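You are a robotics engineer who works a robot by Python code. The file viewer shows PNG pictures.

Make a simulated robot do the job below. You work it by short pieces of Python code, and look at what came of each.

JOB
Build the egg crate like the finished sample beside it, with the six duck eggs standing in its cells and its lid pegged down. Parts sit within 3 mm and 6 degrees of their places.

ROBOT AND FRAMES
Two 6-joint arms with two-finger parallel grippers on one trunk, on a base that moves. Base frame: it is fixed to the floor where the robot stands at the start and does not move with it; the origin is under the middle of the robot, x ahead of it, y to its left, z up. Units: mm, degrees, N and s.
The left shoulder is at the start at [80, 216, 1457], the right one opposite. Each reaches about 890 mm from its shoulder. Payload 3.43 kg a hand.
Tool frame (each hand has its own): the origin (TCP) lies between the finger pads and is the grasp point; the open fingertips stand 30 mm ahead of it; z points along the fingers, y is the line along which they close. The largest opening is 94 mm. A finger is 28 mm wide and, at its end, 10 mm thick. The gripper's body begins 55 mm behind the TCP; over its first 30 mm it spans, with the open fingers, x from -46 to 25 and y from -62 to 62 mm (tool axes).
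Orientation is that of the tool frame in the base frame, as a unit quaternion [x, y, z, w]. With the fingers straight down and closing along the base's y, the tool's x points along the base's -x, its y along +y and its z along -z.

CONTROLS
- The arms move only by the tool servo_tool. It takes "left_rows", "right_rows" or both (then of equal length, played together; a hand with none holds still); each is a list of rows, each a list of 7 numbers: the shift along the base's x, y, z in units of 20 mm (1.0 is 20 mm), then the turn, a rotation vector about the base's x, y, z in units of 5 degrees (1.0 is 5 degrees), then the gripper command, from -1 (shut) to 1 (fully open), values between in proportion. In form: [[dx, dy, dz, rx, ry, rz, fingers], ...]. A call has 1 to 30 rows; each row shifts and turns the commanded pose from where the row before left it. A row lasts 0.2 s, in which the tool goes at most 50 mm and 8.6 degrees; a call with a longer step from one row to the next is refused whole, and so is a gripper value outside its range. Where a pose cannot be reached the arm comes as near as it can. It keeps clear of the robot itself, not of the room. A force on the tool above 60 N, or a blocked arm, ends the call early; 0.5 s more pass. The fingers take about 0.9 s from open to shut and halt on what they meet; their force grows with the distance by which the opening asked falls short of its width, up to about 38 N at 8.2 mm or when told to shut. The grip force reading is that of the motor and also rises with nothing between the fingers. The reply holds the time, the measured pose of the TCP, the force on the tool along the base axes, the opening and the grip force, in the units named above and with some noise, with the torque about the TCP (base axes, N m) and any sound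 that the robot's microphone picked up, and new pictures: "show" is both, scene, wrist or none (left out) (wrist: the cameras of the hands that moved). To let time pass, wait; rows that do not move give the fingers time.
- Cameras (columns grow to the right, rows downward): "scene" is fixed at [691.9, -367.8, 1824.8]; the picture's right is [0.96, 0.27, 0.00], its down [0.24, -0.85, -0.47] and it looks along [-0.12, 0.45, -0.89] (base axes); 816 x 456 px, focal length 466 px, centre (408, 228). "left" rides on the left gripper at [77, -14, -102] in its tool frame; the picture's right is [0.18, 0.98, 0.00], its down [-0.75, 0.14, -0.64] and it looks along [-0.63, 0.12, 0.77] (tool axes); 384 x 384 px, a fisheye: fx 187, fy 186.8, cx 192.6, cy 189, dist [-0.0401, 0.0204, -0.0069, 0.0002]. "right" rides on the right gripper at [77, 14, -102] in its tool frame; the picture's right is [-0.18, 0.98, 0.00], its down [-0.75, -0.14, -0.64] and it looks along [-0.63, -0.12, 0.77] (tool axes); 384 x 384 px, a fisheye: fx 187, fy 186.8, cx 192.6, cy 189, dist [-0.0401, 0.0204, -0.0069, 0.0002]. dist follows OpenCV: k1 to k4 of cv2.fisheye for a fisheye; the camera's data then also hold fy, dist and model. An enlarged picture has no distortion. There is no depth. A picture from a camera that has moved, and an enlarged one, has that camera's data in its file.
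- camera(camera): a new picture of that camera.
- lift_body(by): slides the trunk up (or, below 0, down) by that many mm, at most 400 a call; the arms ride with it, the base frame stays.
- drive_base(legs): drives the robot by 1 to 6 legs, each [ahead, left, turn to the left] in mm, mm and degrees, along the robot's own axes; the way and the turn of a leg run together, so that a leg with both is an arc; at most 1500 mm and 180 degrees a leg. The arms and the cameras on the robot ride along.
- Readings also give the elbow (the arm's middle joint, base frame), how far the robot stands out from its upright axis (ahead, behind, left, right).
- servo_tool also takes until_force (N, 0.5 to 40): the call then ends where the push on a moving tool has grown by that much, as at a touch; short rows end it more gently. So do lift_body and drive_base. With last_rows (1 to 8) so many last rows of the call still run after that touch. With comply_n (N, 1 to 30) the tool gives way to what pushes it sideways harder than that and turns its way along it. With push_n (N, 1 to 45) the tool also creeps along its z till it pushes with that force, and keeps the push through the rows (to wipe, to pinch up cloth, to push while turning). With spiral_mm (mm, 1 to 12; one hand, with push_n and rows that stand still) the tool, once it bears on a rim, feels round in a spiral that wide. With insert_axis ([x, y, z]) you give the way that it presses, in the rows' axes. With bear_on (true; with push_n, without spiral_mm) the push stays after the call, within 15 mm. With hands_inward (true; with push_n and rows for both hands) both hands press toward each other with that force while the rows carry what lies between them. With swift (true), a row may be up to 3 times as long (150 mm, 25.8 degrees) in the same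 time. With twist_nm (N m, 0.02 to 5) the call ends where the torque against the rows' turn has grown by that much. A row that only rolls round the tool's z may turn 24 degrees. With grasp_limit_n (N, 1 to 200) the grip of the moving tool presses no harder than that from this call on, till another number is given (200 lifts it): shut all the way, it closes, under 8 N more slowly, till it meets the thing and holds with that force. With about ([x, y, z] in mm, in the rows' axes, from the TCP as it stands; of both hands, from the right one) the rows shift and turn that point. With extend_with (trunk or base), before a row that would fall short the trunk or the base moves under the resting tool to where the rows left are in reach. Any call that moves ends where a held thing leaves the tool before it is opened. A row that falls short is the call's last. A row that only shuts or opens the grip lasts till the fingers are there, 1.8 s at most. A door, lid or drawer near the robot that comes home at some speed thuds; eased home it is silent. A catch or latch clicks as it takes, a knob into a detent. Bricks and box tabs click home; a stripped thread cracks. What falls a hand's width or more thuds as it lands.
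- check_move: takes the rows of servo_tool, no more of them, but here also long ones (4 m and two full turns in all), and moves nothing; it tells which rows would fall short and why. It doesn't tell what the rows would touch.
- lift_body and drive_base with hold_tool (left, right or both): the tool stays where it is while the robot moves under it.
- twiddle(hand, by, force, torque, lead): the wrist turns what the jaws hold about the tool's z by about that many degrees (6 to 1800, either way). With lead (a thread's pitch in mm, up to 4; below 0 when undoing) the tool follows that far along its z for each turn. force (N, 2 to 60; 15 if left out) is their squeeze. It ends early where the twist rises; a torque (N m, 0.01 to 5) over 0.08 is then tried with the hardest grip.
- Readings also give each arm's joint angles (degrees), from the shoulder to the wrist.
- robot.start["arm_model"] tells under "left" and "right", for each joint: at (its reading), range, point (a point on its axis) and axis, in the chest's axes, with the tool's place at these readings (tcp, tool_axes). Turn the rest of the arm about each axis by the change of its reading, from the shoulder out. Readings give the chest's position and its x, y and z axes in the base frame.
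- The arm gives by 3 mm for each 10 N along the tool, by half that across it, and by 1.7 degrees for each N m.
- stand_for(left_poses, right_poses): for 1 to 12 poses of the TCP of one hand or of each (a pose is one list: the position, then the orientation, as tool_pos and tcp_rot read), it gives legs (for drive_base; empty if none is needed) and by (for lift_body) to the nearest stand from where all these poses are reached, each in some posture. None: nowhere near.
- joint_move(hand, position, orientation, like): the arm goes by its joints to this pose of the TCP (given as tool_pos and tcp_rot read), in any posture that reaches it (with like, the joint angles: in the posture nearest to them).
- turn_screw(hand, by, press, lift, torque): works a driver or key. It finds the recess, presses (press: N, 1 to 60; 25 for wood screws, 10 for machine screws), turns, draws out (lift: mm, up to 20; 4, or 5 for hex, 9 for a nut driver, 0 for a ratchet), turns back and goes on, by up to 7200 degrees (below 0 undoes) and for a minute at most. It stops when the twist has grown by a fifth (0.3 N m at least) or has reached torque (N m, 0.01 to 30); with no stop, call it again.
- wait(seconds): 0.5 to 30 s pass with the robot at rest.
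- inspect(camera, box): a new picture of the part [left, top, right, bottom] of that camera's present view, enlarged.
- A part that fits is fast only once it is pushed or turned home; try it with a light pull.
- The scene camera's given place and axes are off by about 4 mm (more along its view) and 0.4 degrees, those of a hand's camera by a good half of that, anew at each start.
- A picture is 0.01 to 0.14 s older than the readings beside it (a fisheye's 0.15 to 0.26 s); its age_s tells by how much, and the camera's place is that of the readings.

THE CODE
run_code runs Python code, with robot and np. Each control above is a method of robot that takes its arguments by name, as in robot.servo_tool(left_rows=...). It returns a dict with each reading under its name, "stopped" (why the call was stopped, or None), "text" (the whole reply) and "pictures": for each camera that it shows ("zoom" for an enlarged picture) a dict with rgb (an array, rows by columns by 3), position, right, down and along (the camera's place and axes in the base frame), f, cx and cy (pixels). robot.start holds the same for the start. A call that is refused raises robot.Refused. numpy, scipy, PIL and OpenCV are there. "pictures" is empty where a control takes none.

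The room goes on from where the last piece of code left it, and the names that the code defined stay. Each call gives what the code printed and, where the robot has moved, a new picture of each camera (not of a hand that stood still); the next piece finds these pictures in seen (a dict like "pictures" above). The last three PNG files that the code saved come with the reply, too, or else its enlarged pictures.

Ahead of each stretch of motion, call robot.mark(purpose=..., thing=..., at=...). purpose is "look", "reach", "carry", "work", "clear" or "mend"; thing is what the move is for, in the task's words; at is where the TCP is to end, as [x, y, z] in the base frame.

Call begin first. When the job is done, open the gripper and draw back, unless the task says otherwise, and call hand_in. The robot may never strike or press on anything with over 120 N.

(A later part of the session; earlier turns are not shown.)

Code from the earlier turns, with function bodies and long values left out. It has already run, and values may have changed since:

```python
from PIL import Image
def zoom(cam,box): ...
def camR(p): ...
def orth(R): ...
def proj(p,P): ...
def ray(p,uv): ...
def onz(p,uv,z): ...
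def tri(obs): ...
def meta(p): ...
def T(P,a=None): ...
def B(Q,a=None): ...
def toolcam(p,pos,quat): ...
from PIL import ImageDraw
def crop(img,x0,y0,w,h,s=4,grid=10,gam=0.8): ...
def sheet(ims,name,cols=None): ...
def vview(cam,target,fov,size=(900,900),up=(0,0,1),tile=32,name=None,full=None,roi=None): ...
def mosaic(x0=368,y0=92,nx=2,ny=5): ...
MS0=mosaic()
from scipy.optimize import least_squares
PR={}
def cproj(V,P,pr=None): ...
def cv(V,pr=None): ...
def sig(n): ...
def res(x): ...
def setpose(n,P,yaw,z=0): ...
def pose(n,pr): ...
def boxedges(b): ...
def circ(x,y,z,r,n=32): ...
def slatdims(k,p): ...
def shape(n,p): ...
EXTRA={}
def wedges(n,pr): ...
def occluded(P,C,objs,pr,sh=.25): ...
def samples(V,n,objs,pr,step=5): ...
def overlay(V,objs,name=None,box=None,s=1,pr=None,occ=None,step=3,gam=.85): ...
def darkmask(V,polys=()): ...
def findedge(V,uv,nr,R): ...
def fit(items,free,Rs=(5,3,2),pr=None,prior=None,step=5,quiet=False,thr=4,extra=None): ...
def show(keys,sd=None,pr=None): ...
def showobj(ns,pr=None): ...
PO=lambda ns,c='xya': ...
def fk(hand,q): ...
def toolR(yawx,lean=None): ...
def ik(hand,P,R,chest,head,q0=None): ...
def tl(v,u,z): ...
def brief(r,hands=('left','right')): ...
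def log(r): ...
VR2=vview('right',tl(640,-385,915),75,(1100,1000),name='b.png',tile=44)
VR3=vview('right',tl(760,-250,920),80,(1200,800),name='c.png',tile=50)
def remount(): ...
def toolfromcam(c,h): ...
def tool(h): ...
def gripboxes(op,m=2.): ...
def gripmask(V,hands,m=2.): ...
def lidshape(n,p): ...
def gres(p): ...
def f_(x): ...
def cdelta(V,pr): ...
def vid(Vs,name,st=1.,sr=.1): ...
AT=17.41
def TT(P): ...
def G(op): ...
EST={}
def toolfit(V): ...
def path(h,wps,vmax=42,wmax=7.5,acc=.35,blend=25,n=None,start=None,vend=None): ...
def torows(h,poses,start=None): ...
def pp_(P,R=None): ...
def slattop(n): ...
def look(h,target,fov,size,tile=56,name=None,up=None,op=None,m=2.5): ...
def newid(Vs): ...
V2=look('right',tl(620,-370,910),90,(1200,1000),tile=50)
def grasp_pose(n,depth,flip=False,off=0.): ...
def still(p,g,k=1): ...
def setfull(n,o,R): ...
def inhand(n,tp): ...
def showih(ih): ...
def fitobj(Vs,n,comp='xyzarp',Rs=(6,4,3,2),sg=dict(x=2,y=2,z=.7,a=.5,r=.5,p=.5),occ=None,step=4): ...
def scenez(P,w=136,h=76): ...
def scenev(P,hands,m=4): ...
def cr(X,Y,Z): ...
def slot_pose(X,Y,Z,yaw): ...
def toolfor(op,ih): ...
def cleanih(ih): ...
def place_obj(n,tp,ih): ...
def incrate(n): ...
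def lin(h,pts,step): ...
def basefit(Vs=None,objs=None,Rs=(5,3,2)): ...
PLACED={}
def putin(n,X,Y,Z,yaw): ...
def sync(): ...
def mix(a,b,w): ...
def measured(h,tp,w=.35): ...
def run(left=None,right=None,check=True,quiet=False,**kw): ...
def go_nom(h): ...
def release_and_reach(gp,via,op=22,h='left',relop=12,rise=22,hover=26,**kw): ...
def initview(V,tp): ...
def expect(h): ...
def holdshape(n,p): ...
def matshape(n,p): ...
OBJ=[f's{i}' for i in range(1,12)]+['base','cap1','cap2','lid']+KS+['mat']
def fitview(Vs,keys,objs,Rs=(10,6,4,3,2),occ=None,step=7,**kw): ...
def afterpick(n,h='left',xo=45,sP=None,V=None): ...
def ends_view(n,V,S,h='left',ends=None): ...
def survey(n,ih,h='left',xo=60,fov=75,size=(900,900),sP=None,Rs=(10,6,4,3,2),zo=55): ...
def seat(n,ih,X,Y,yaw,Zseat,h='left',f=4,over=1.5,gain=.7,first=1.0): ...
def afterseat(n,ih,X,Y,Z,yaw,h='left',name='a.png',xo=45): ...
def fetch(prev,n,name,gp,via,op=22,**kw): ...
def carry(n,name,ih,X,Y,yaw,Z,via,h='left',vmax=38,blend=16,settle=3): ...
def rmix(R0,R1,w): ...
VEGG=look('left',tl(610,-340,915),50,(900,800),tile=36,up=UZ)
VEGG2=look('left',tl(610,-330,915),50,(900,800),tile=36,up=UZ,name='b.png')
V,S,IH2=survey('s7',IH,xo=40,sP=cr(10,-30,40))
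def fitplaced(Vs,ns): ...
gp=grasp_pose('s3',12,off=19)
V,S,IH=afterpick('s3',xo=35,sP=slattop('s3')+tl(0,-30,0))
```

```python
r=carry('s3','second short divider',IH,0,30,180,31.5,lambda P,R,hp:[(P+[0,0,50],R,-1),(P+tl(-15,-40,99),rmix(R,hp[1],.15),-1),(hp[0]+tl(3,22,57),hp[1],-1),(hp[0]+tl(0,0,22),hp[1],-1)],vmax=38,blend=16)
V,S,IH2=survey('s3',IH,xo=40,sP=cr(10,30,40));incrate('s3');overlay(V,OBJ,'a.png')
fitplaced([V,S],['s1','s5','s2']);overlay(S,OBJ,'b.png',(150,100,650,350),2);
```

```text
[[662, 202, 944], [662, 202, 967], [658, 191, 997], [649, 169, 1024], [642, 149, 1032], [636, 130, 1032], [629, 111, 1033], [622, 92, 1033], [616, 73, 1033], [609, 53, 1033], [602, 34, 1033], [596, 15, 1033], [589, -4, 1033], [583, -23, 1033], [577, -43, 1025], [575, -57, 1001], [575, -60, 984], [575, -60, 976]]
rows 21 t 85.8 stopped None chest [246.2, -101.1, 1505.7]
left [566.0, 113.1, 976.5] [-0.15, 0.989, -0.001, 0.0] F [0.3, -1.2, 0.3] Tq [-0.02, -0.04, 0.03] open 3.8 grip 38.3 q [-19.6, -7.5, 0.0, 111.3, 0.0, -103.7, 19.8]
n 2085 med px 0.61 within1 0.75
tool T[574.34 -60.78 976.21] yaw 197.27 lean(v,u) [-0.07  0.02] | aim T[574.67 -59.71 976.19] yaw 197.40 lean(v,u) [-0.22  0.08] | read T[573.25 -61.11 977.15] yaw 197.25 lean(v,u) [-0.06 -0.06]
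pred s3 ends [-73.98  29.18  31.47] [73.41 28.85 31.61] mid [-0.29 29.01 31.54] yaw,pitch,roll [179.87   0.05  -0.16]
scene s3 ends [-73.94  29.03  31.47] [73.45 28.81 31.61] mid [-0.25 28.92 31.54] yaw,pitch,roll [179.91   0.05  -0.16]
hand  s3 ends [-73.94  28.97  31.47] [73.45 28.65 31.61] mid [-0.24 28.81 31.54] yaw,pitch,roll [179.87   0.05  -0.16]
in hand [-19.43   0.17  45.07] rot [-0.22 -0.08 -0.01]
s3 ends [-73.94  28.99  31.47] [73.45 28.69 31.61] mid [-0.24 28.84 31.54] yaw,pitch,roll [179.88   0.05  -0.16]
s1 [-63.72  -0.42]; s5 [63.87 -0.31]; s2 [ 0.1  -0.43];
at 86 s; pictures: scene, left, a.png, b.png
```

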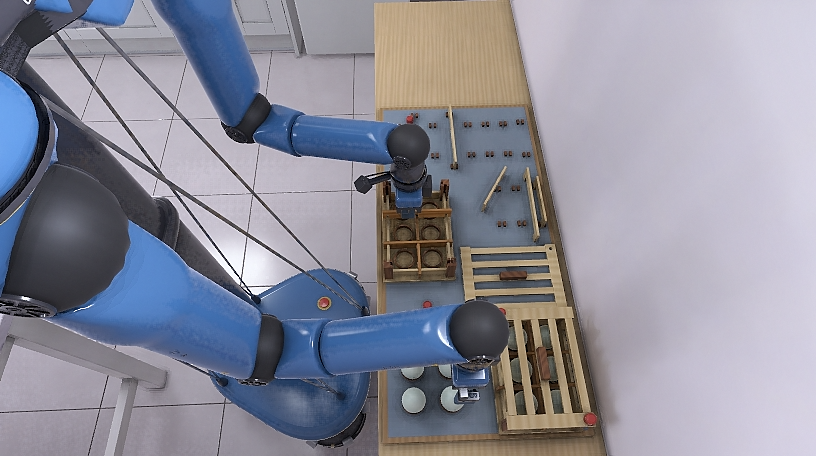

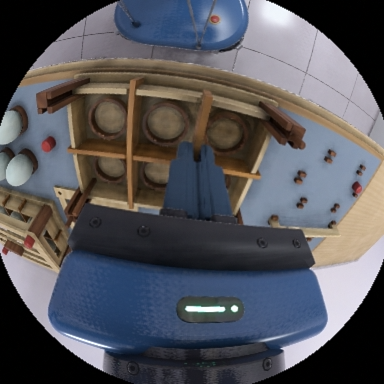

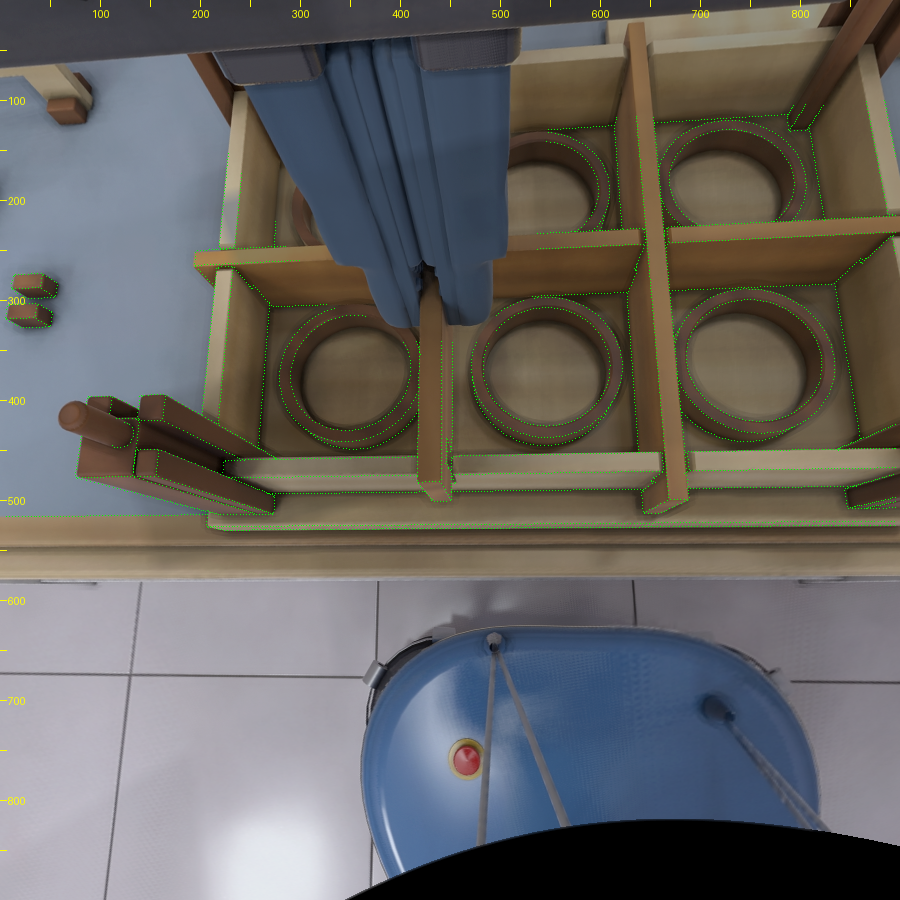

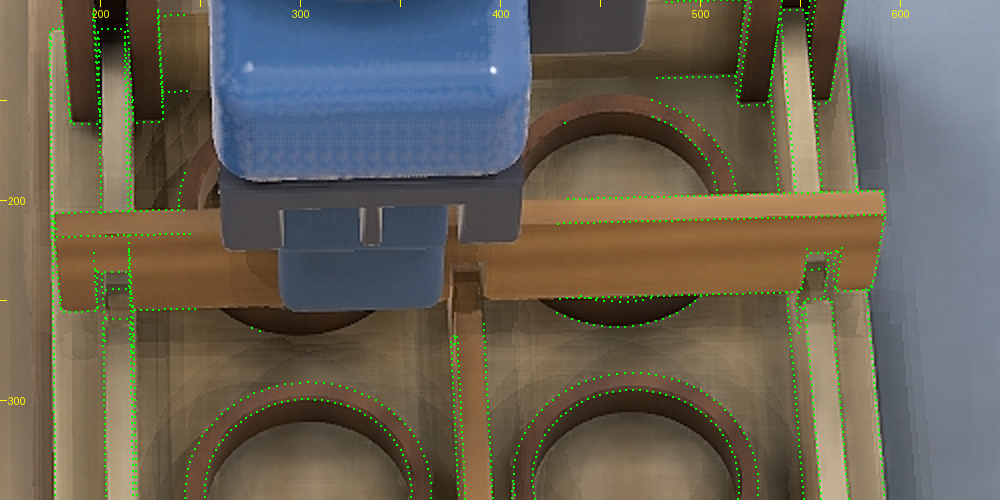

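```python
robot.mark(purpose='carry',thing='second short divider',at=toolfor(slot_pose(0,30,0,180),IH2)[0].round(1).tolist())
got=seat('s3',IH2,0,29.7,180,0,first=1.5)
V=afterseat('s3',IH2,0,30,0,180,xo=35)
```

```text
rows 8 t 87.6 stopped stopped in row 7 (left hand): the force on the tool changed by as much as was asked; the commanded pose now lies on the row's line, as far along as the tool got chest [246.5, -102.2, 1505.5]
left [566.3, 115.8, 957.1] [-0.15, 0.989, -0.001, -0.001] F [0.0, -0.2, 0.6] Tq [-0.03, 0.03, -0.02] open 3.8 grip 38.3 q [-19.3, -7.7, 0.0, 107.9, 0.1, -100.2, 19.5]
bottom now at 13.0 wanted 0
n 1729 med px 0.47 within1 0.86
base moved [0.02 0.02] -0.0 sd [0.02 0.02 0.01]
n 1408 med px 0.67 within1 0.72
tool T[574.84 -59.53 956.6 ] yaw 197.25 lean(v,u) [0.04 0.01] | aim T[574.6  -59.89 957.69] yaw 197.35 lean(v,u) [-0.15  0.05] | read T[573.53 -60.19 958.63] yaw 197.28 lean(v,u) [-0.14  0.02]
s3 ends [-73.45  30.32  11.85] [73.94 29.97 12.02] mid [ 0.25 30.14 11.93] yaw,pitch,roll [179.87   0.07  -0.26]
at 88 s; pictures: scene, left, a.png
```

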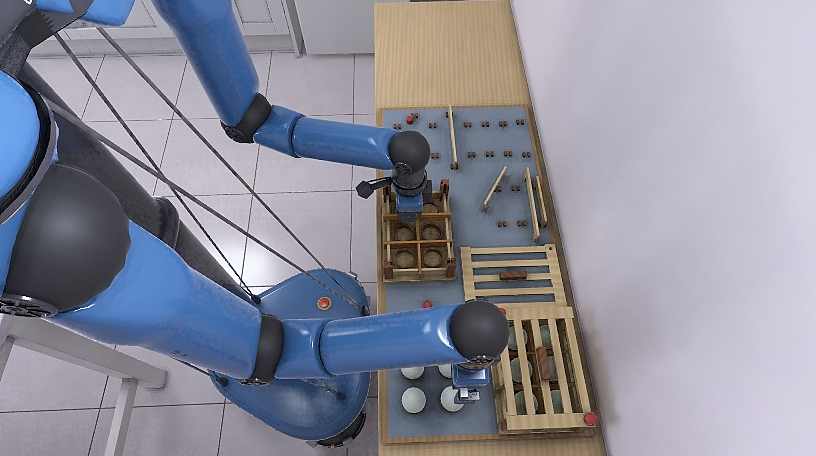

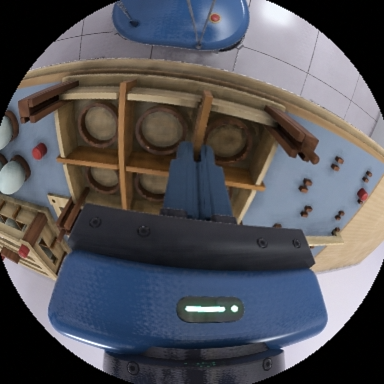

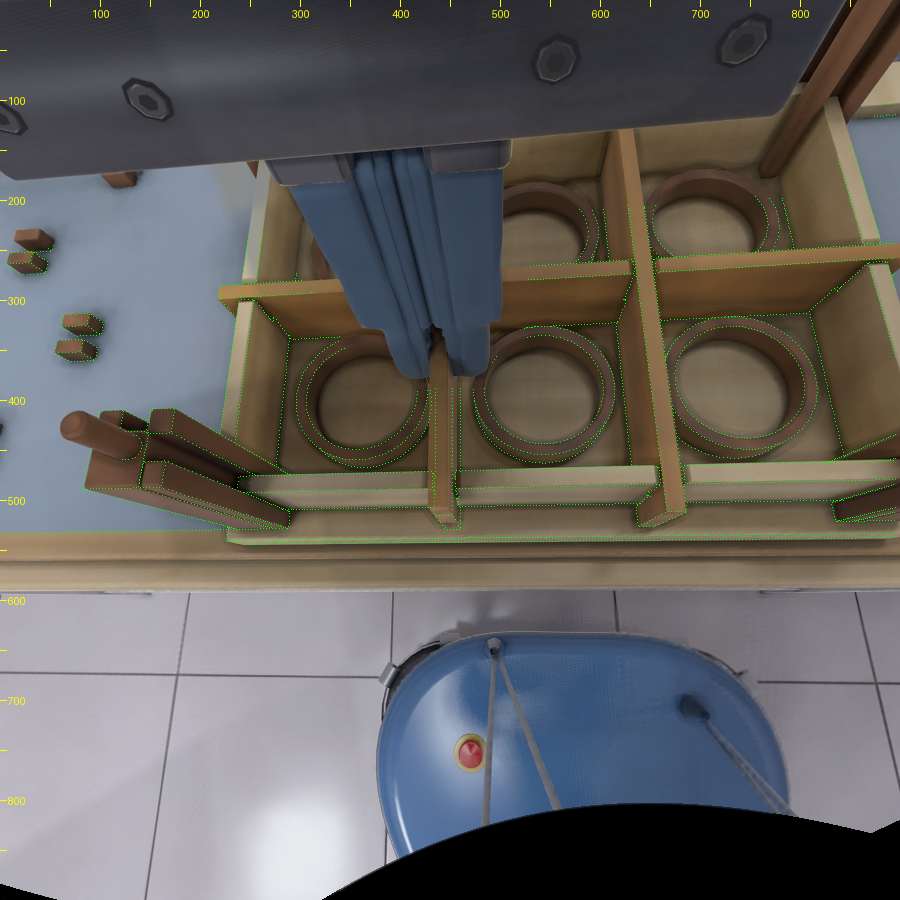

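```python
del PLACED['s3'];tp=EST['left'];place_obj('s3',tp,IH2)
Z=look('left',cr(-64,30,28),22,(700,700),tile=40);Z['id']=V['id'];a=overlay(Z,OBJ,gam=.7,step=8)
Z2=look('left',cr(-64,-30,28),22,(700,700),tile=40);Z2['id']=V['id'];b=overlay(Z2,OBJ,gam=.7,step=8);sheet([a,b],'a.png')
S=scenez(cr(10,30,30));overlay(S,OBJ,'b.png',(350,170,620,300),5,step=6);
```

```text
at 88 s; pictures: a.png, b.png
```

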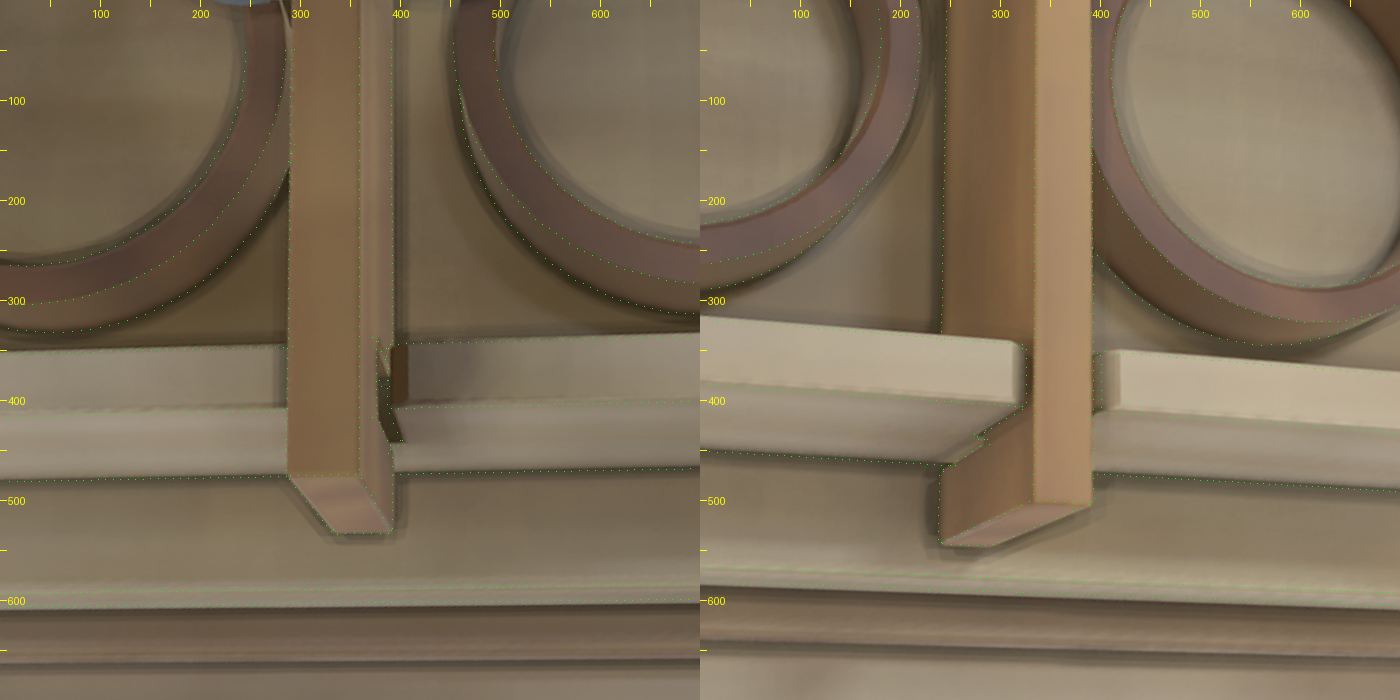

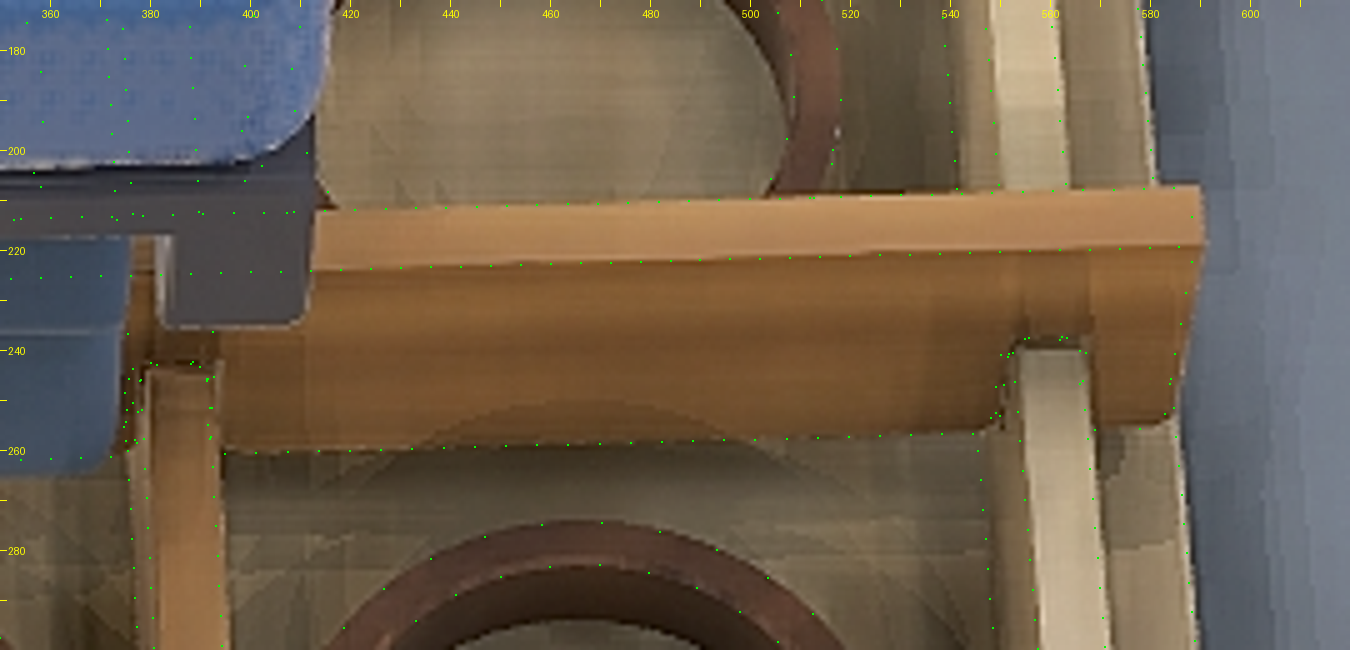

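```python
ob,Rb=pose('base',PR)
def tocr(P): return (np.atleast_2d(P)-ob)@Rb-[0,0,12]
zt=cr(0,0,27.8)[2]
print(tocr(onz(cv(Z),[(408,375),(391,375)],zt)),tocr(onz(cv(Z2),[(312,370),(420,380),(334,370),(391,380)],zt)))
print(tocr(onz(cv(Z),[(288,450),(359,450)],zt+12)))
print(tocr(onz(cv(Z),[(406,441)],cr(0,0,14)[2])))
sheet([crop(Z['rgb'],250,310,200,160,4,10,.6),crop(Z2['rgb'],260,310,200,160,4,10,.6)],'a.png')
```

```text
[[-63.98  25.31  27.8 ]
 [-63.95  26.58  27.8 ]] [[-63.66 -25.66  27.8 ]
 [-63.81 -34.61  27.8 ]
 [-63.53 -27.45  27.8 ]
 [-63.98 -32.17  27.8 ]]
[[-71.8   32.51  39.8 ]
 [-71.9   27.71  39.8 ]]
[[-66.23  26.57  14.  ]]
at 88 s; pictures: a.png
```

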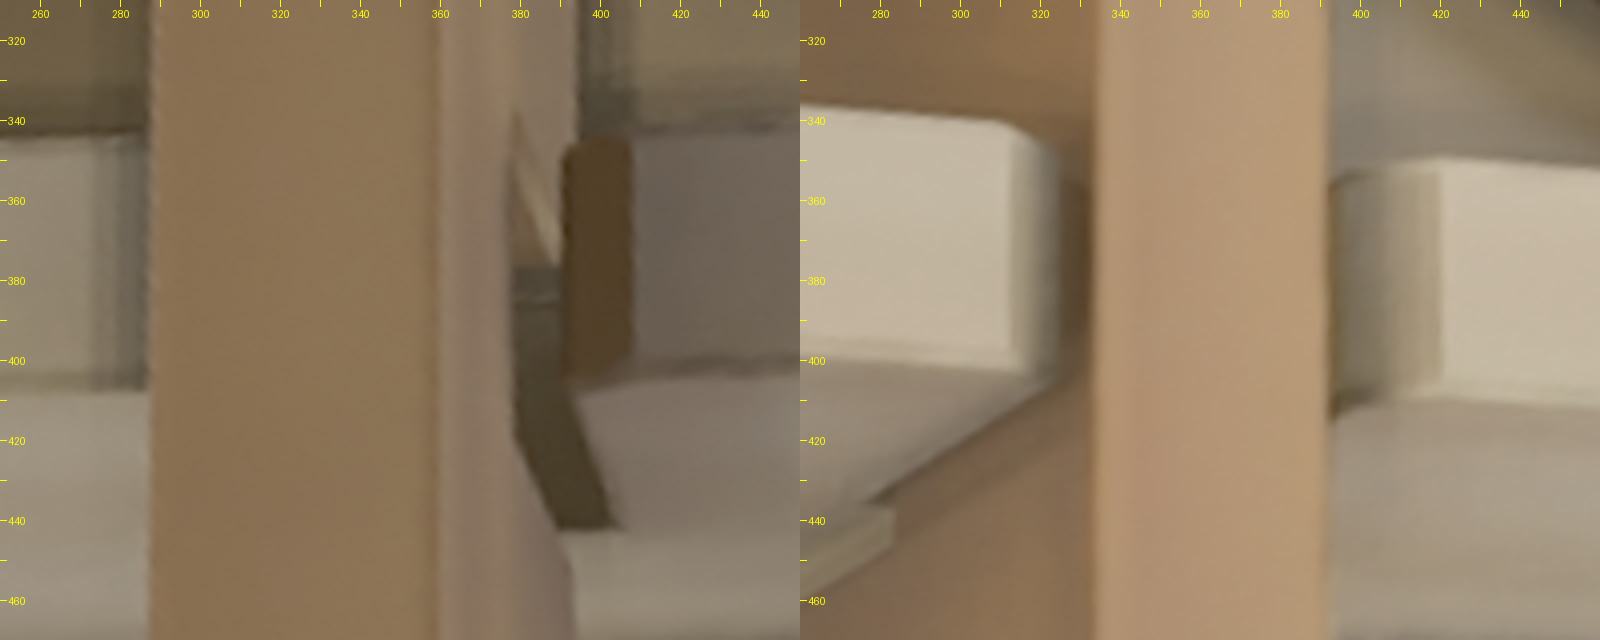

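```python
robot.mark(purpose='work',thing='second short divider',at=toolfor(slot_pose(0,30,0,180),IH2)[0].round(1).tolist())
got=seat('s3',IH2,0.1,29.65,180,0,first=1.0,f=5)
V=afterseat('s3',IH2,0,29.7,0,180,xo=35)
```

```text
rows 4 t 89.3 stopped stopped in row 4 (left hand): the force on the tool changed by as much as was asked; the commanded pose now lies on the row's line, as far along as the tool got chest [246.1, -102.0, 1506.0]
left [566.7, 115.5, 944.6] [-0.15, 0.989, -0.001, 0.0] F [-0.2, 0.5, 1.2] Tq [0.0, 0.01, 0.01] open 3.8 grip 37.6 q [-19.3, -7.8, 0.0, 105.9, 0.0, -98.0, 19.5]
bottom now at -1.7 wanted 0
n 1662 med px 0.5 within1 0.85
base moved [-0.   -0.02] 0.0 sd [0.02 0.03 0.01]
n 1383 med px 0.82 within1 0.59
tool T[574.77 -59.57 944.71] yaw 197.26 lean(v,u) [0.02 0.04] | aim T[574.71 -59.95 943.18] yaw 197.34 lean(v,u) [-0.09  0.04] | read T[573.03 -60.52 944.96] yaw 197.19 lean(v,u) [-0.05  0.02]
s3 ends [-73.54  30.28  -0.02] [73.86 29.95  0.09] mid [ 0.16 30.12  0.04] yaw,pitch,roll [179.87   0.04  -0.25]
at 89 s; pictures: scene, left, a.png
```

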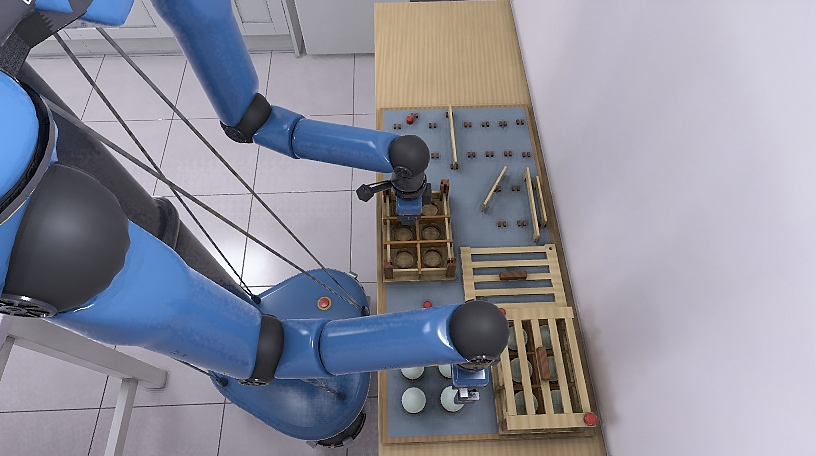

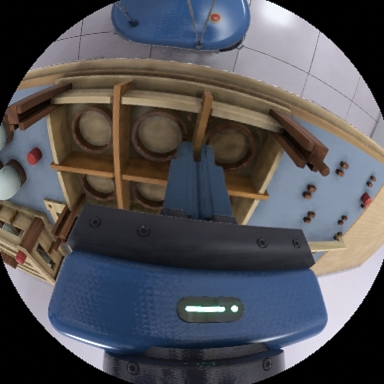

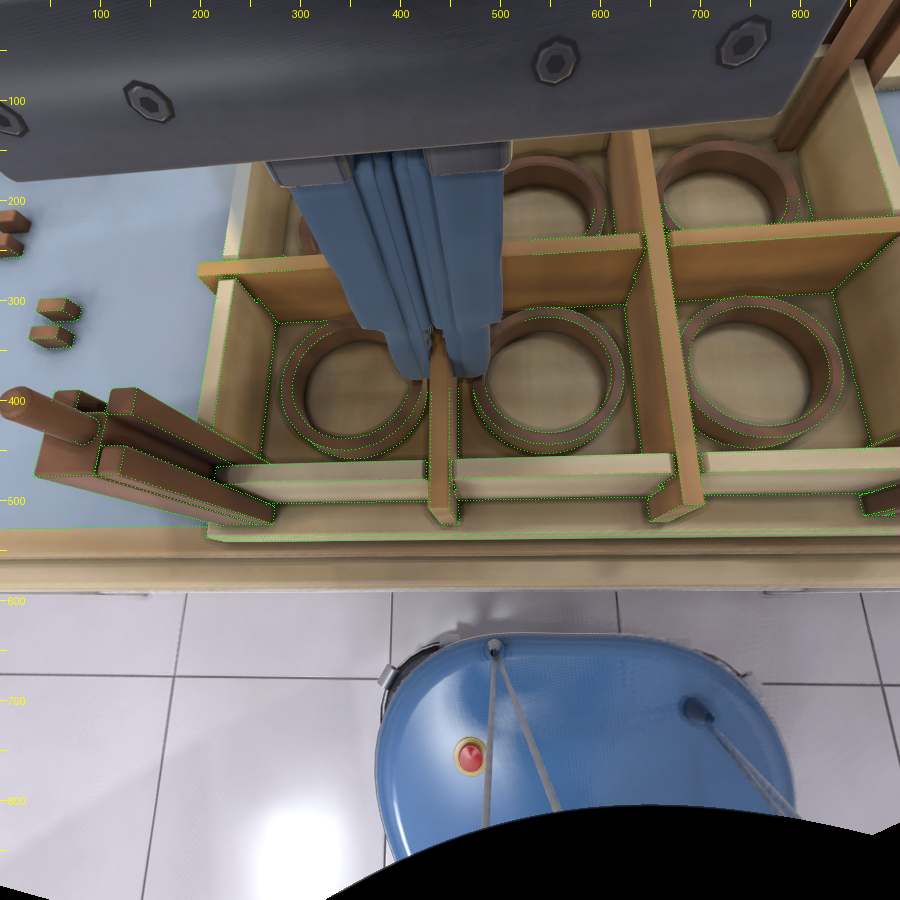

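```python
from scipy.spatial import ConvexHull
PR.update(eR=23.,eH=61.,ec=29.,ek=0.)
EG=[f'e{i}' for i in range(6)]
ep=TT(onz(cv(MS0),[(259,1461),(479,1454),(266,1649),(493,1641),(274,1849),(508,1840)],PR['z0']+30));print(ep)
for n,q in zip(EG,ep):setpose(n,tl(q[0],q[1],0),0)
TH,PH=np.meshgrid(np.linspace(0,np.pi,61),np.linspace(0,2*np.pi,90,endpoint=False));TH=TH.ravel();PH=PH.ravel()
def eggpts(n,p,idx=slice(None)):
    th,ph=TH[idx],PH[idx];c=-np.cos(th);z=p['ec']+np.where(c<0,p['ec'],p['eH']-p['ec'])*c-0;r=p['eR']*np.sin(th)*(1+p['ek']*c*c)
    o,R=pose(n,p);return (np.c_[r*np.cos(ph),r*np.sin(ph),z-p['ec']])@R.T+o+[0,0,p['ec']]
def eggsil(V,n,p,others=(),occ=(),zmin=12):
    P=eggpts(n,p);uv=cproj(V,P,p);hv=ConvexHull(uv).vertices;q=uv[hv]
    t=np.roll(q,-2,0)-np.roll(q,2,0);t/=np.linalg.norm(t,axis=1)[:,None];nr=np.c_[t[:,1],-t[:,0]]
    h,w=V['rgb'].shape[:2];ok=(q[:,0]>6)&(q[:,0]<w-6)&(q[:,1]>6)&(q[:,1]<h-6)&(P[hv,2]>pose(n,p)[0][2]+zmin)
    C=cdelta(V,p)[0]
    for m_ in others:
        if m_==n:continue
        o=pose(m_,p)[0]+[0,0,30];sc=np.array([24.,24,32]);a=(P[hv]-o)/sc;d=(C-P[hv])/sc;d/=np.linalg.norm(d,axis=1)[:,None];tt=-(a*d).sum(1)
        ok&=~((tt>0)&(np.linalg.norm(a+tt[:,None]*d,axis=1)<1))
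    if occ: ok&=~occluded(P[hv],C,occ,p)
    if 'mask' in V: ok[ok]=V['mask'][q[ok,1].astype(int),q[ok,0].astype(int)]
    return hv[ok],q[ok],nr[ok]
def eggfit(Vs,ns,free,Rs=(8,5,3,2),occ=(),sg=None):
    p0={k:PR[k] for k in free}
    for R in Rs:
        obs=[]
        for V in Vs:
            for n in ns:
                if ((pose(n,PR)[0]-V['position'])@V['along'])<30:continue
                i,q,nr=eggsil(V,n,PR,EG,occ)
                if len(i)<3:continue
                off,g=findedge(V,q,nr,R);k=g>5;obs.append((V,n,i[k],(q+off[:,None]*nr)[k],nr[k]))
        def res(x):
            p=dict(PR);p.update(zip(free,x));return np.r_[np.concatenate([((cproj(V,eggpts(n,p,i),p)-q)*nr).sum(1) for V,n,i,q,nr in obs]),[(v-p0[k])/(sg or {}).get(k[-1],5) for k,v in zip(free,x)]]
        s=least_squares(res,[PR[k] for k in free],loss='cauchy',f_scale=.8,max_nfev=12);PR.update(zip(free,map(float,s.x)))
    print('egg n',len(s.fun),'med',np.median(np.abs(s.fun)).round(2))
def eggdraw(im,V,ns,occ=()):
    d=ImageDraw.Draw(im)
    for n in ns:
        for u,v in eggsil(V,n,PR,EG,occ)[1]:d.rectangle([u-.5,v-.5,u+.5,v+.5],fill=(255,0,0))
    return im
EV=[MS0,VR2,VR3,V2,VEGG,VEGG2]
eggfit(EV,EG,PO(EG,'xy')+['eR','eH','ec'],Rs=(12,8,5));eggfit(EV,EG,PO(EG,'xyrp')+['eR','eH','ec','ek'],Rs=(4,3,2))
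show(['eR','eH','ec','ek']);print([(TT(pose(n,PR)[0])[:2].round(1).tolist(),round(PR[n+'.r'],1),round(PR[n+'.p'],1)) for n in EG])
eggdraw(Image.fromarray(VEGG2['rgb']),VEGG2,EG).save('a.png');eggdraw(Image.fromarray(V2['rgb']),V2,EG).save('b.png')
```

```text
[[ 571.39 -317.56  917.59]
 [ 643.06 -317.74  917.59]
 [ 571.25 -377.29  917.59]
 [ 642.97 -377.33  917.59]
 [ 571.29 -436.97  917.59]
 [ 642.91 -436.89  917.59]]
egg n 3599 med 0.31
egg n 3552 med 0.25
eR=21.96  eH=55.11  ec=24.84  ek=0.04
[([571.7, -316.5], 1.4, 1.5), ([643.5, -316.6], 0.2, 0.0), ([571.7, -376.5], -0.8, 0.6), ([643.5, -376.5], 0.7, 0.7), ([571.7, -436.4], -0.0, 0.9), ([643.5, -436.3], 0.5, 0.9)]
at 89 s; pictures: a.png, b.png
```

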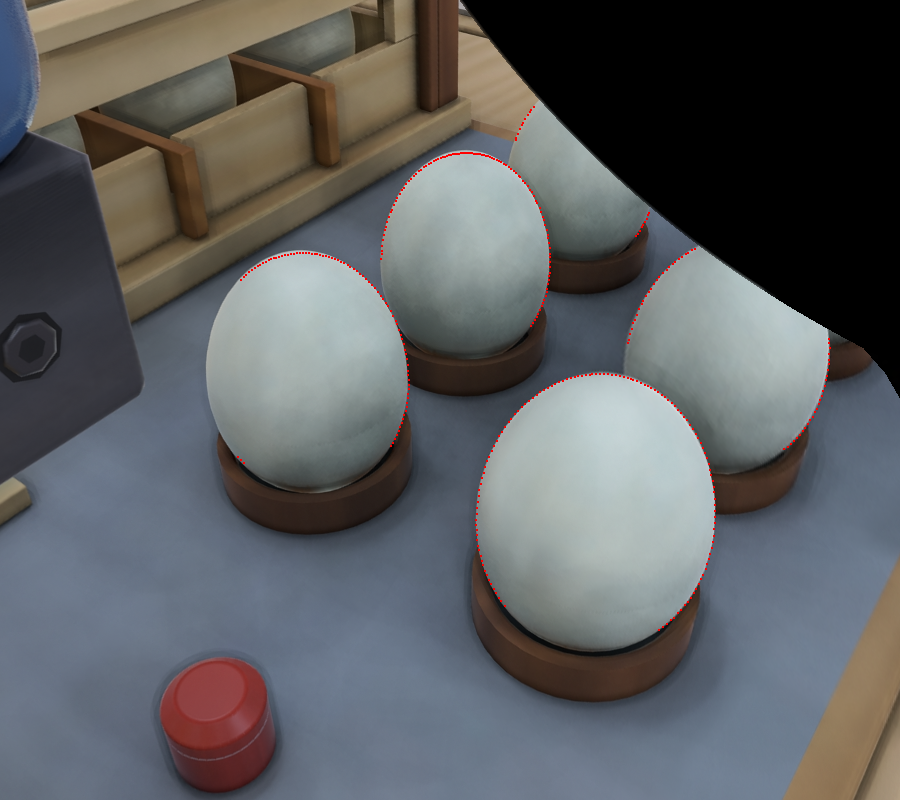

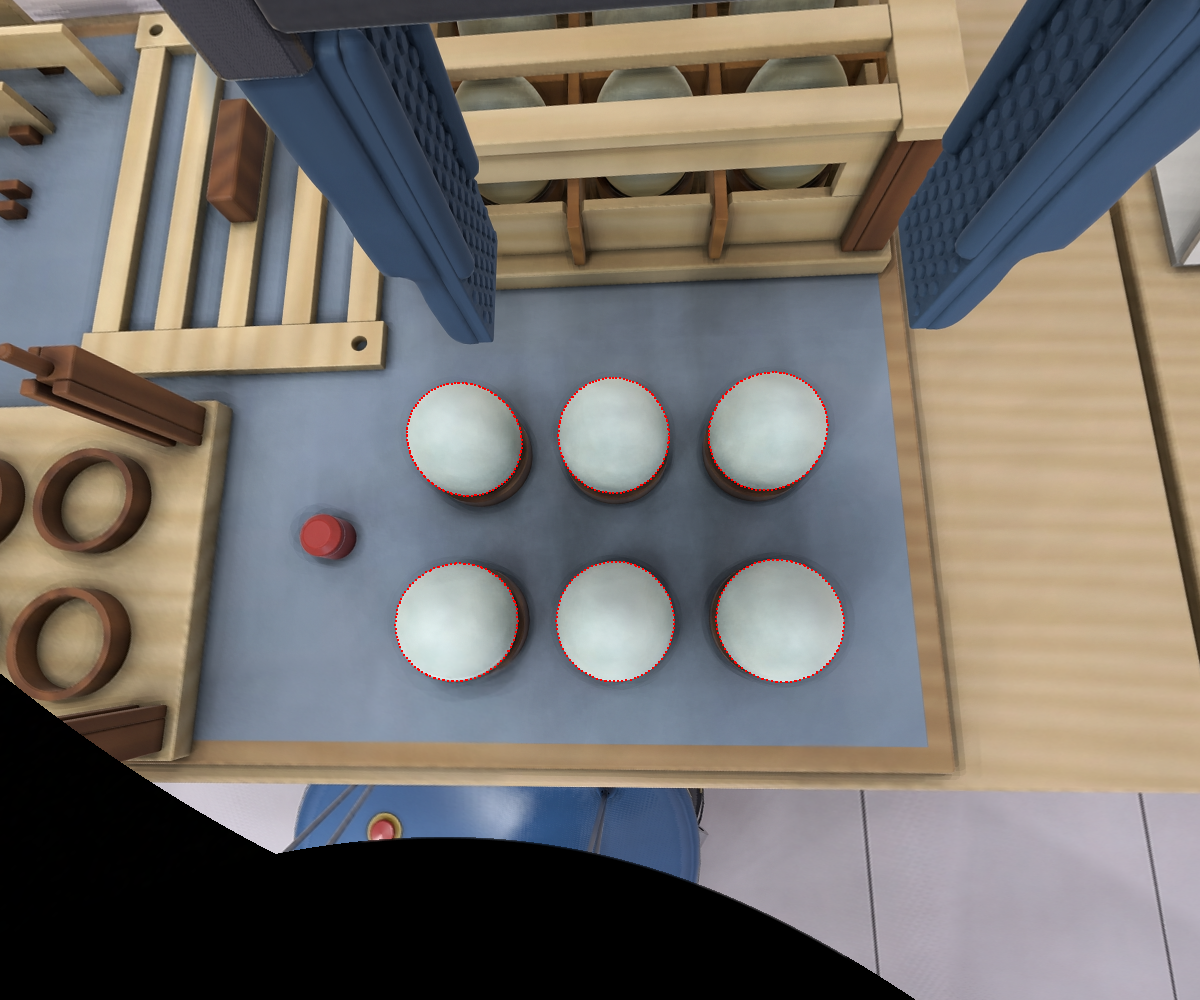

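```python
for n in EG: PR[n+'.r']=PR[n+'.p']=0.
ZT=26.5;YE=AT+270
def eggpose(n): return pose(n,PR)[0]+[0,0,ZT+30],toolR(YE)
go_nom('left');go_nom('right');P,R=EST['left']
g4=grasp_pose('s4',10)
robot.mark(purpose='clear',thing='second short divider',at=(P+[0,0,22]).round(1).tolist())
run([(P,R,G(12))],quiet=True)
pl=path('left',[(P+[0,0,22],R,G(12)),(P+tl(5,18,48),R,G(14)),(tl(605,45,998),rmix(R,g4[1],.4),G(16)),(g4[0]+[0,0,42],g4[1],G(18))],blend=14)
ge=eggpose('e0')
pr_=path('right',[(ge[0]+tl(3,-3,62),ge[1],G(62)),(ge[0],ge[1],G(58))],blend=14,vmax=38,n=len(pl))
print([np.round(TT(p[0])).astype(int).tolist() for p in pl]);print([np.round(TT(p[0])).astype(int).tolist() for p in pr_])
robot.mark(purpose='reach',thing='first duck egg',at=ge[0].round(1).tolist())
r=run(pl,pr_+still(ge,G(58),2))
def ringshape(n,p):
    E=circ(0,0,p['rh'],p['ro'])+circ(0,0,0,p['ro']);return np.array(E,float),np.zeros((0,3,2)),[(0,0,0,p['rh'],p['ro'],p['ri'])]
def eggshape(n,p):
    return np.zeros((0,2,3)),np.zeros((0,3,2)),[(0,0,z-1.6,z+1.6,p['eR']*np.sqrt(max(1-((z-p['ec'])/(p['ec'] if z<p['ec'] else p['eH']-p['ec']))**2,0))+1.2,0) for z in np.arange(1.5,55,3)]
EXTRA['r']=ringshape;EXTRA['e']=eggshape
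RG=[f'r{i}' for i in range(6)]
for a,b in zip(RG,EG): setpose(a,pose(b,PR)[0],0)
OBJ=OBJ+RG;OCC=OBJ+EG
sd=fit([(W,RG,OCC) for W in(MS0,VR2,V2,VEGG,VEGG2)],PO(RG,'xy'),Rs=(3,2));print([TT(pose(n,PR)[0])[:2].round(1).tolist() for n in RG])
def rlook(xo=35,fov=95,size=(1000,1000),h='right',objs=None,zo=45,quiet=False,tile=56):
    tp=EST[h];V=look(h,tp[0]+tp[1]@[xo,0,zo],fov,size,tile=tile);k=newid([V]);initview(V,expect(h))
    fitview([V],k,objs or OBJ,Rs=(12,8,5,3,2),occ=OCC,quiet=quiet);tp=toolfit(V);print('tool',pp_(tp),'| aim',pp_(EST[h]),'| read',pp_(tool(h)));return V,tp
V,tp=rlook();eggdraw(overlay(V,OBJ,occ=OCC),V,EG).save('a.png')
```

```text
[[575, -60, 956], [577, -51, 980], [583, -31, 993], [588, -13, 994], [593, 5, 996], [599, 23, 997], [604, 41, 998], [614, 59, 997], [626, 77, 995], [638, 96, 993], [650, 114, 992], [663, 133, 990], [675, 151, 988], [684, 165, 987], [690, 174, 986], [692, 178, 986]]
[[648, -399, 1042], [644, -395, 1041], [639, -389, 1038], [633, -382, 1035], [627, -376, 1032], [621, -369, 1029], [615, -363, 1026], [609, -357, 1023], [603, -350, 1020], [597, -344, 1017], [591, -337, 1014], [585, -331, 1011], [579, -324, 1008], [574, -319, 997], [573, -318, 969], [572, -317, 952], [572, -316, 944]]
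rows 19 t 94.1 stopped None chest [246.3, -101.8, 1506.1]
left [605.9, 377.9, 985.3] [0.593, 0.805, -0.004, -0.001] F [0.2, -0.8, -0.5] Tq [0.0, 0.03, 0.02] open 17.7 grip 0.1 q [18.8, 12.0, 0.0, 90.2, 0.1, -102.7, -108.5]
right [639.0, -131.6, 943.7] [0.805, -0.593, 0.001, -0.001] F [-0.5, 0.1, -0.4] Tq [0.0, -0.01, -0.02] open 58.1 grip 0.1 q [-14.3, -9.6, 0.0, 107.4, -0.2, -97.8, -76.0]
n 1342 med px 0.49 within1 0.8
[[571.7, -316.4], [643.5, -316.4], [571.7, -376.4], [643.5, -376.2], [571.7, -436.4], [643.5, -436.2]]
n 325 med px 0.25 within1 0.9
tool T[ 571.16 -315.97  943.77] yaw 287.29 lean(v,u) [-0.23 -0.08] | aim T[ 571.67 -316.49  944.09] yaw 287.41 lean(v,u) [0. 0.] | read T[ 570.63 -315.48  944.53] yaw 287.34 lean(v,u) [-0.18 -0.01]
at 94 s; pictures: scene, right, left, a.png
```

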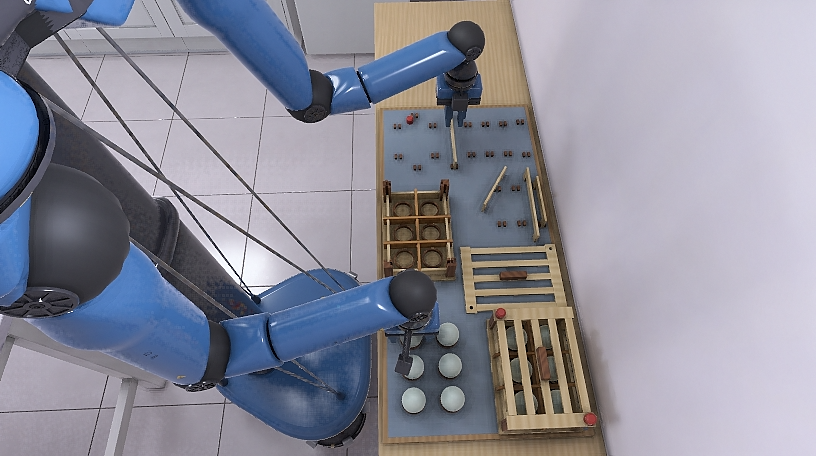

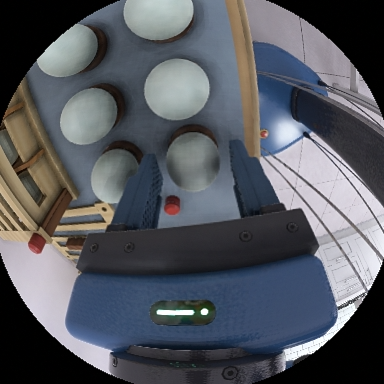

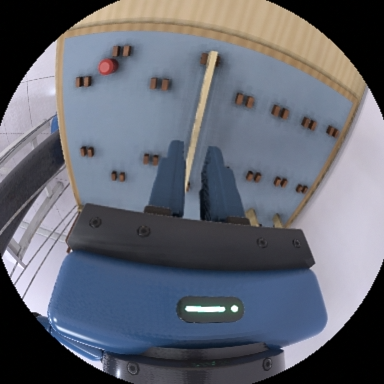

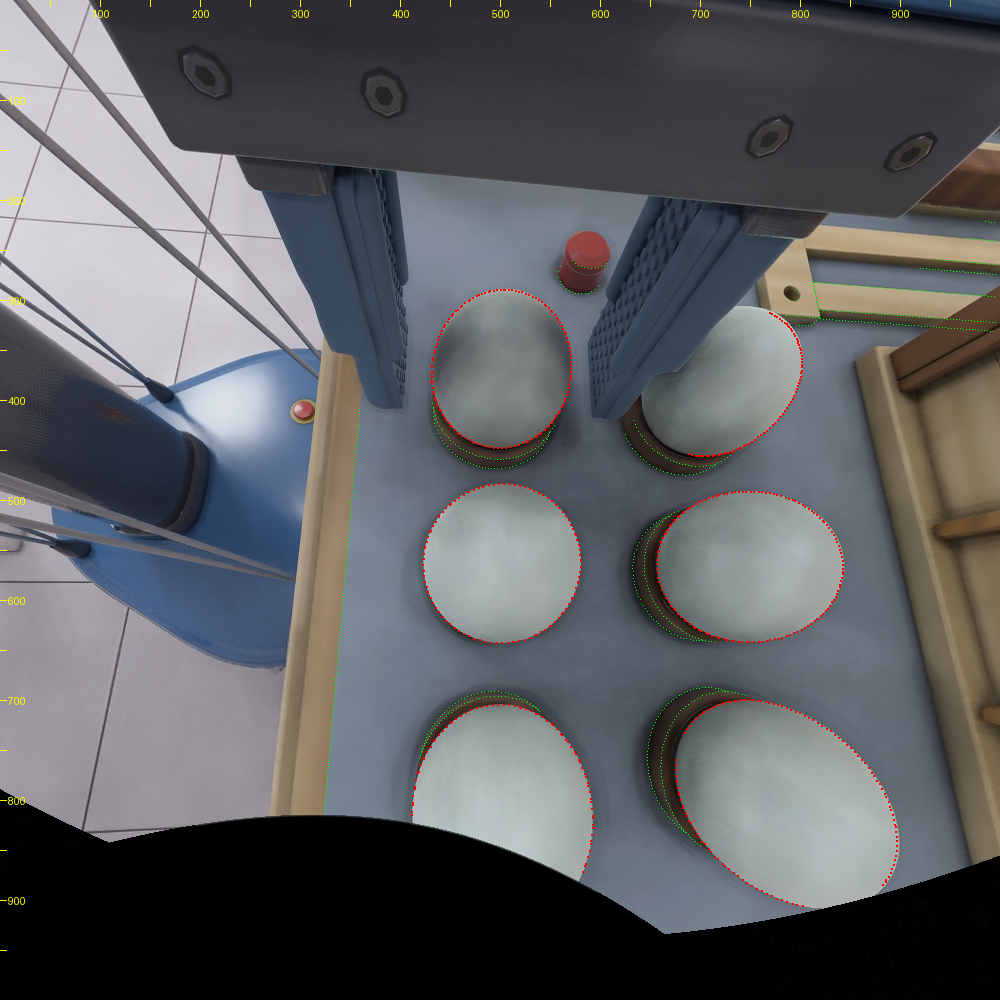

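```python
measured('right',tp,.6)
r=run(right=still(EST['right'],-1,2),grasp_limit_n=6);print(r['text'][:200])
V,tp=rlook(fov=70,size=(800,800),xo=20);measured('right',tp)
eggfit([V],['e0'],PO(['e0'],'xy'),Rs=(5,3,2),sg=dict(x=2,y=2));IHE=inhand('e0',tp);print(IHE[0])
eggdraw(overlay(V,OBJ,occ=OCC),V,EG).save('a.png')
```

```text
rows 2 t 97.3 stopped None chest [246.1, -101.9, 1506.1]
right [638.8, -131.5, 943.6] [0.805, -0.593, 0.001, 0.001] F [-0.7, 1.0, 0.3] Tq [0.03, -0.02, -0.01] open 42.9 grip 7.6 q [-14.3, -9.5, 0.0, 107.3, -0.2, -97.8, -75.9]
t: 97.3
left_tool_pos: [605.9, 377.9, 985.3]
left_tcp_rot: [0.593, 0.805, -0.004, -0.001]
left_contact_force: [-0.5, -0.2, 1.1]
left_mean force: [0.07, 0.11, -0.09]
left_ft_torque: [-0.02, -0.01, -0.0
n 310 med px 0.29 within1 0.88
tool T[ 571.21 -315.6   943.65] yaw 287.26 lean(v,u) [-0.27  0.04] | aim T[ 571.16 -315.97  943.77] yaw 287.29 lean(v,u) [-0.23 -0.08] | read T[ 570.47 -315.21  944.47] yaw 287.35 lean(v,u) [-0.21  0.08]
egg n 103 med 0.29
[ 0.32  0.17 56.06]
at 97 s; pictures: scene, right, a.png
```

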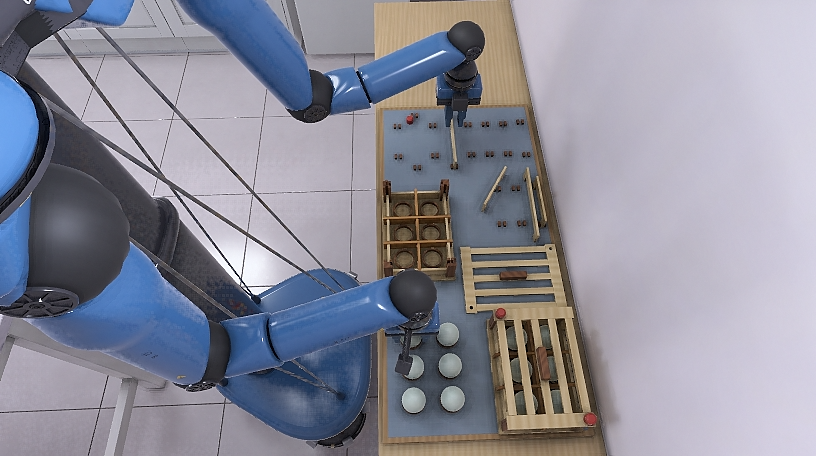

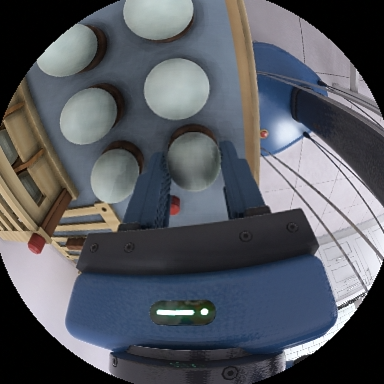

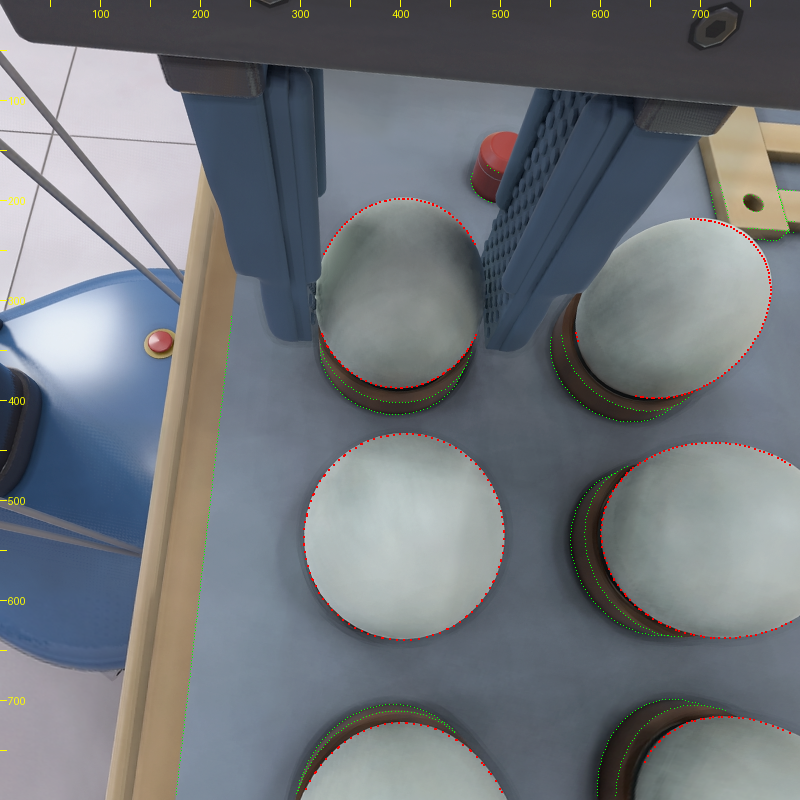

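```python
def cellpose(X,Y,Z,ih): 
    R=toolR(YE);return cr(X,Y,Z)-R@ih[0],R
go_nom('right');P,R=EST['right']
robot.mark(purpose='carry',thing='first duck egg',at=cellpose(-30,60,2.5,IHE)[0].round(1).tolist())
r=run(right=lin('right',[(P+[0,0,8],R,-1)],4))
V,tp=rlook(fov=70,size=(800,800),xo=20);measured('right',tp);place_obj('e0',tp,IHE)
eggfit([V],['e0'],PO(['e0'],'xyz'),Rs=(8,5,3,2),sg=dict(x=2,y=2,z=3));print(inhand('e0',tp)[0])
eggdraw(overlay(V,OBJ,occ=OCC),V,EG).save('a.png')
```

```text
rows 2 t 98.2 stopped None chest [246.2, -101.9, 1506.1]
right [638.5, -131.2, 952.6] [0.805, -0.593, 0.001, 0.001] F [1.0, -0.3, -0.9] Tq [-0.02, 0.0, -0.01] open 42.6 grip 7.7 q [-14.3, -9.4, 0.0, 108.8, -0.2, -99.4, -76.0]
n 318 med px 0.29 within1 0.88
tool T[ 571.47 -315.67  951.32] yaw 287.27 lean(v,u) [-0.24  0.02] | aim T[ 571.31 -315.98  951.81] yaw 287.31 lean(v,u) [-0.18 -0.02] | read T[ 570.67 -315.58  951.22] yaw 287.21 lean(v,u) [-0.19 -0.  ]
egg n 101 med 0.24
[ 0.65  0.15 55.42]
at 98 s; pictures: scene, right, a.png
```

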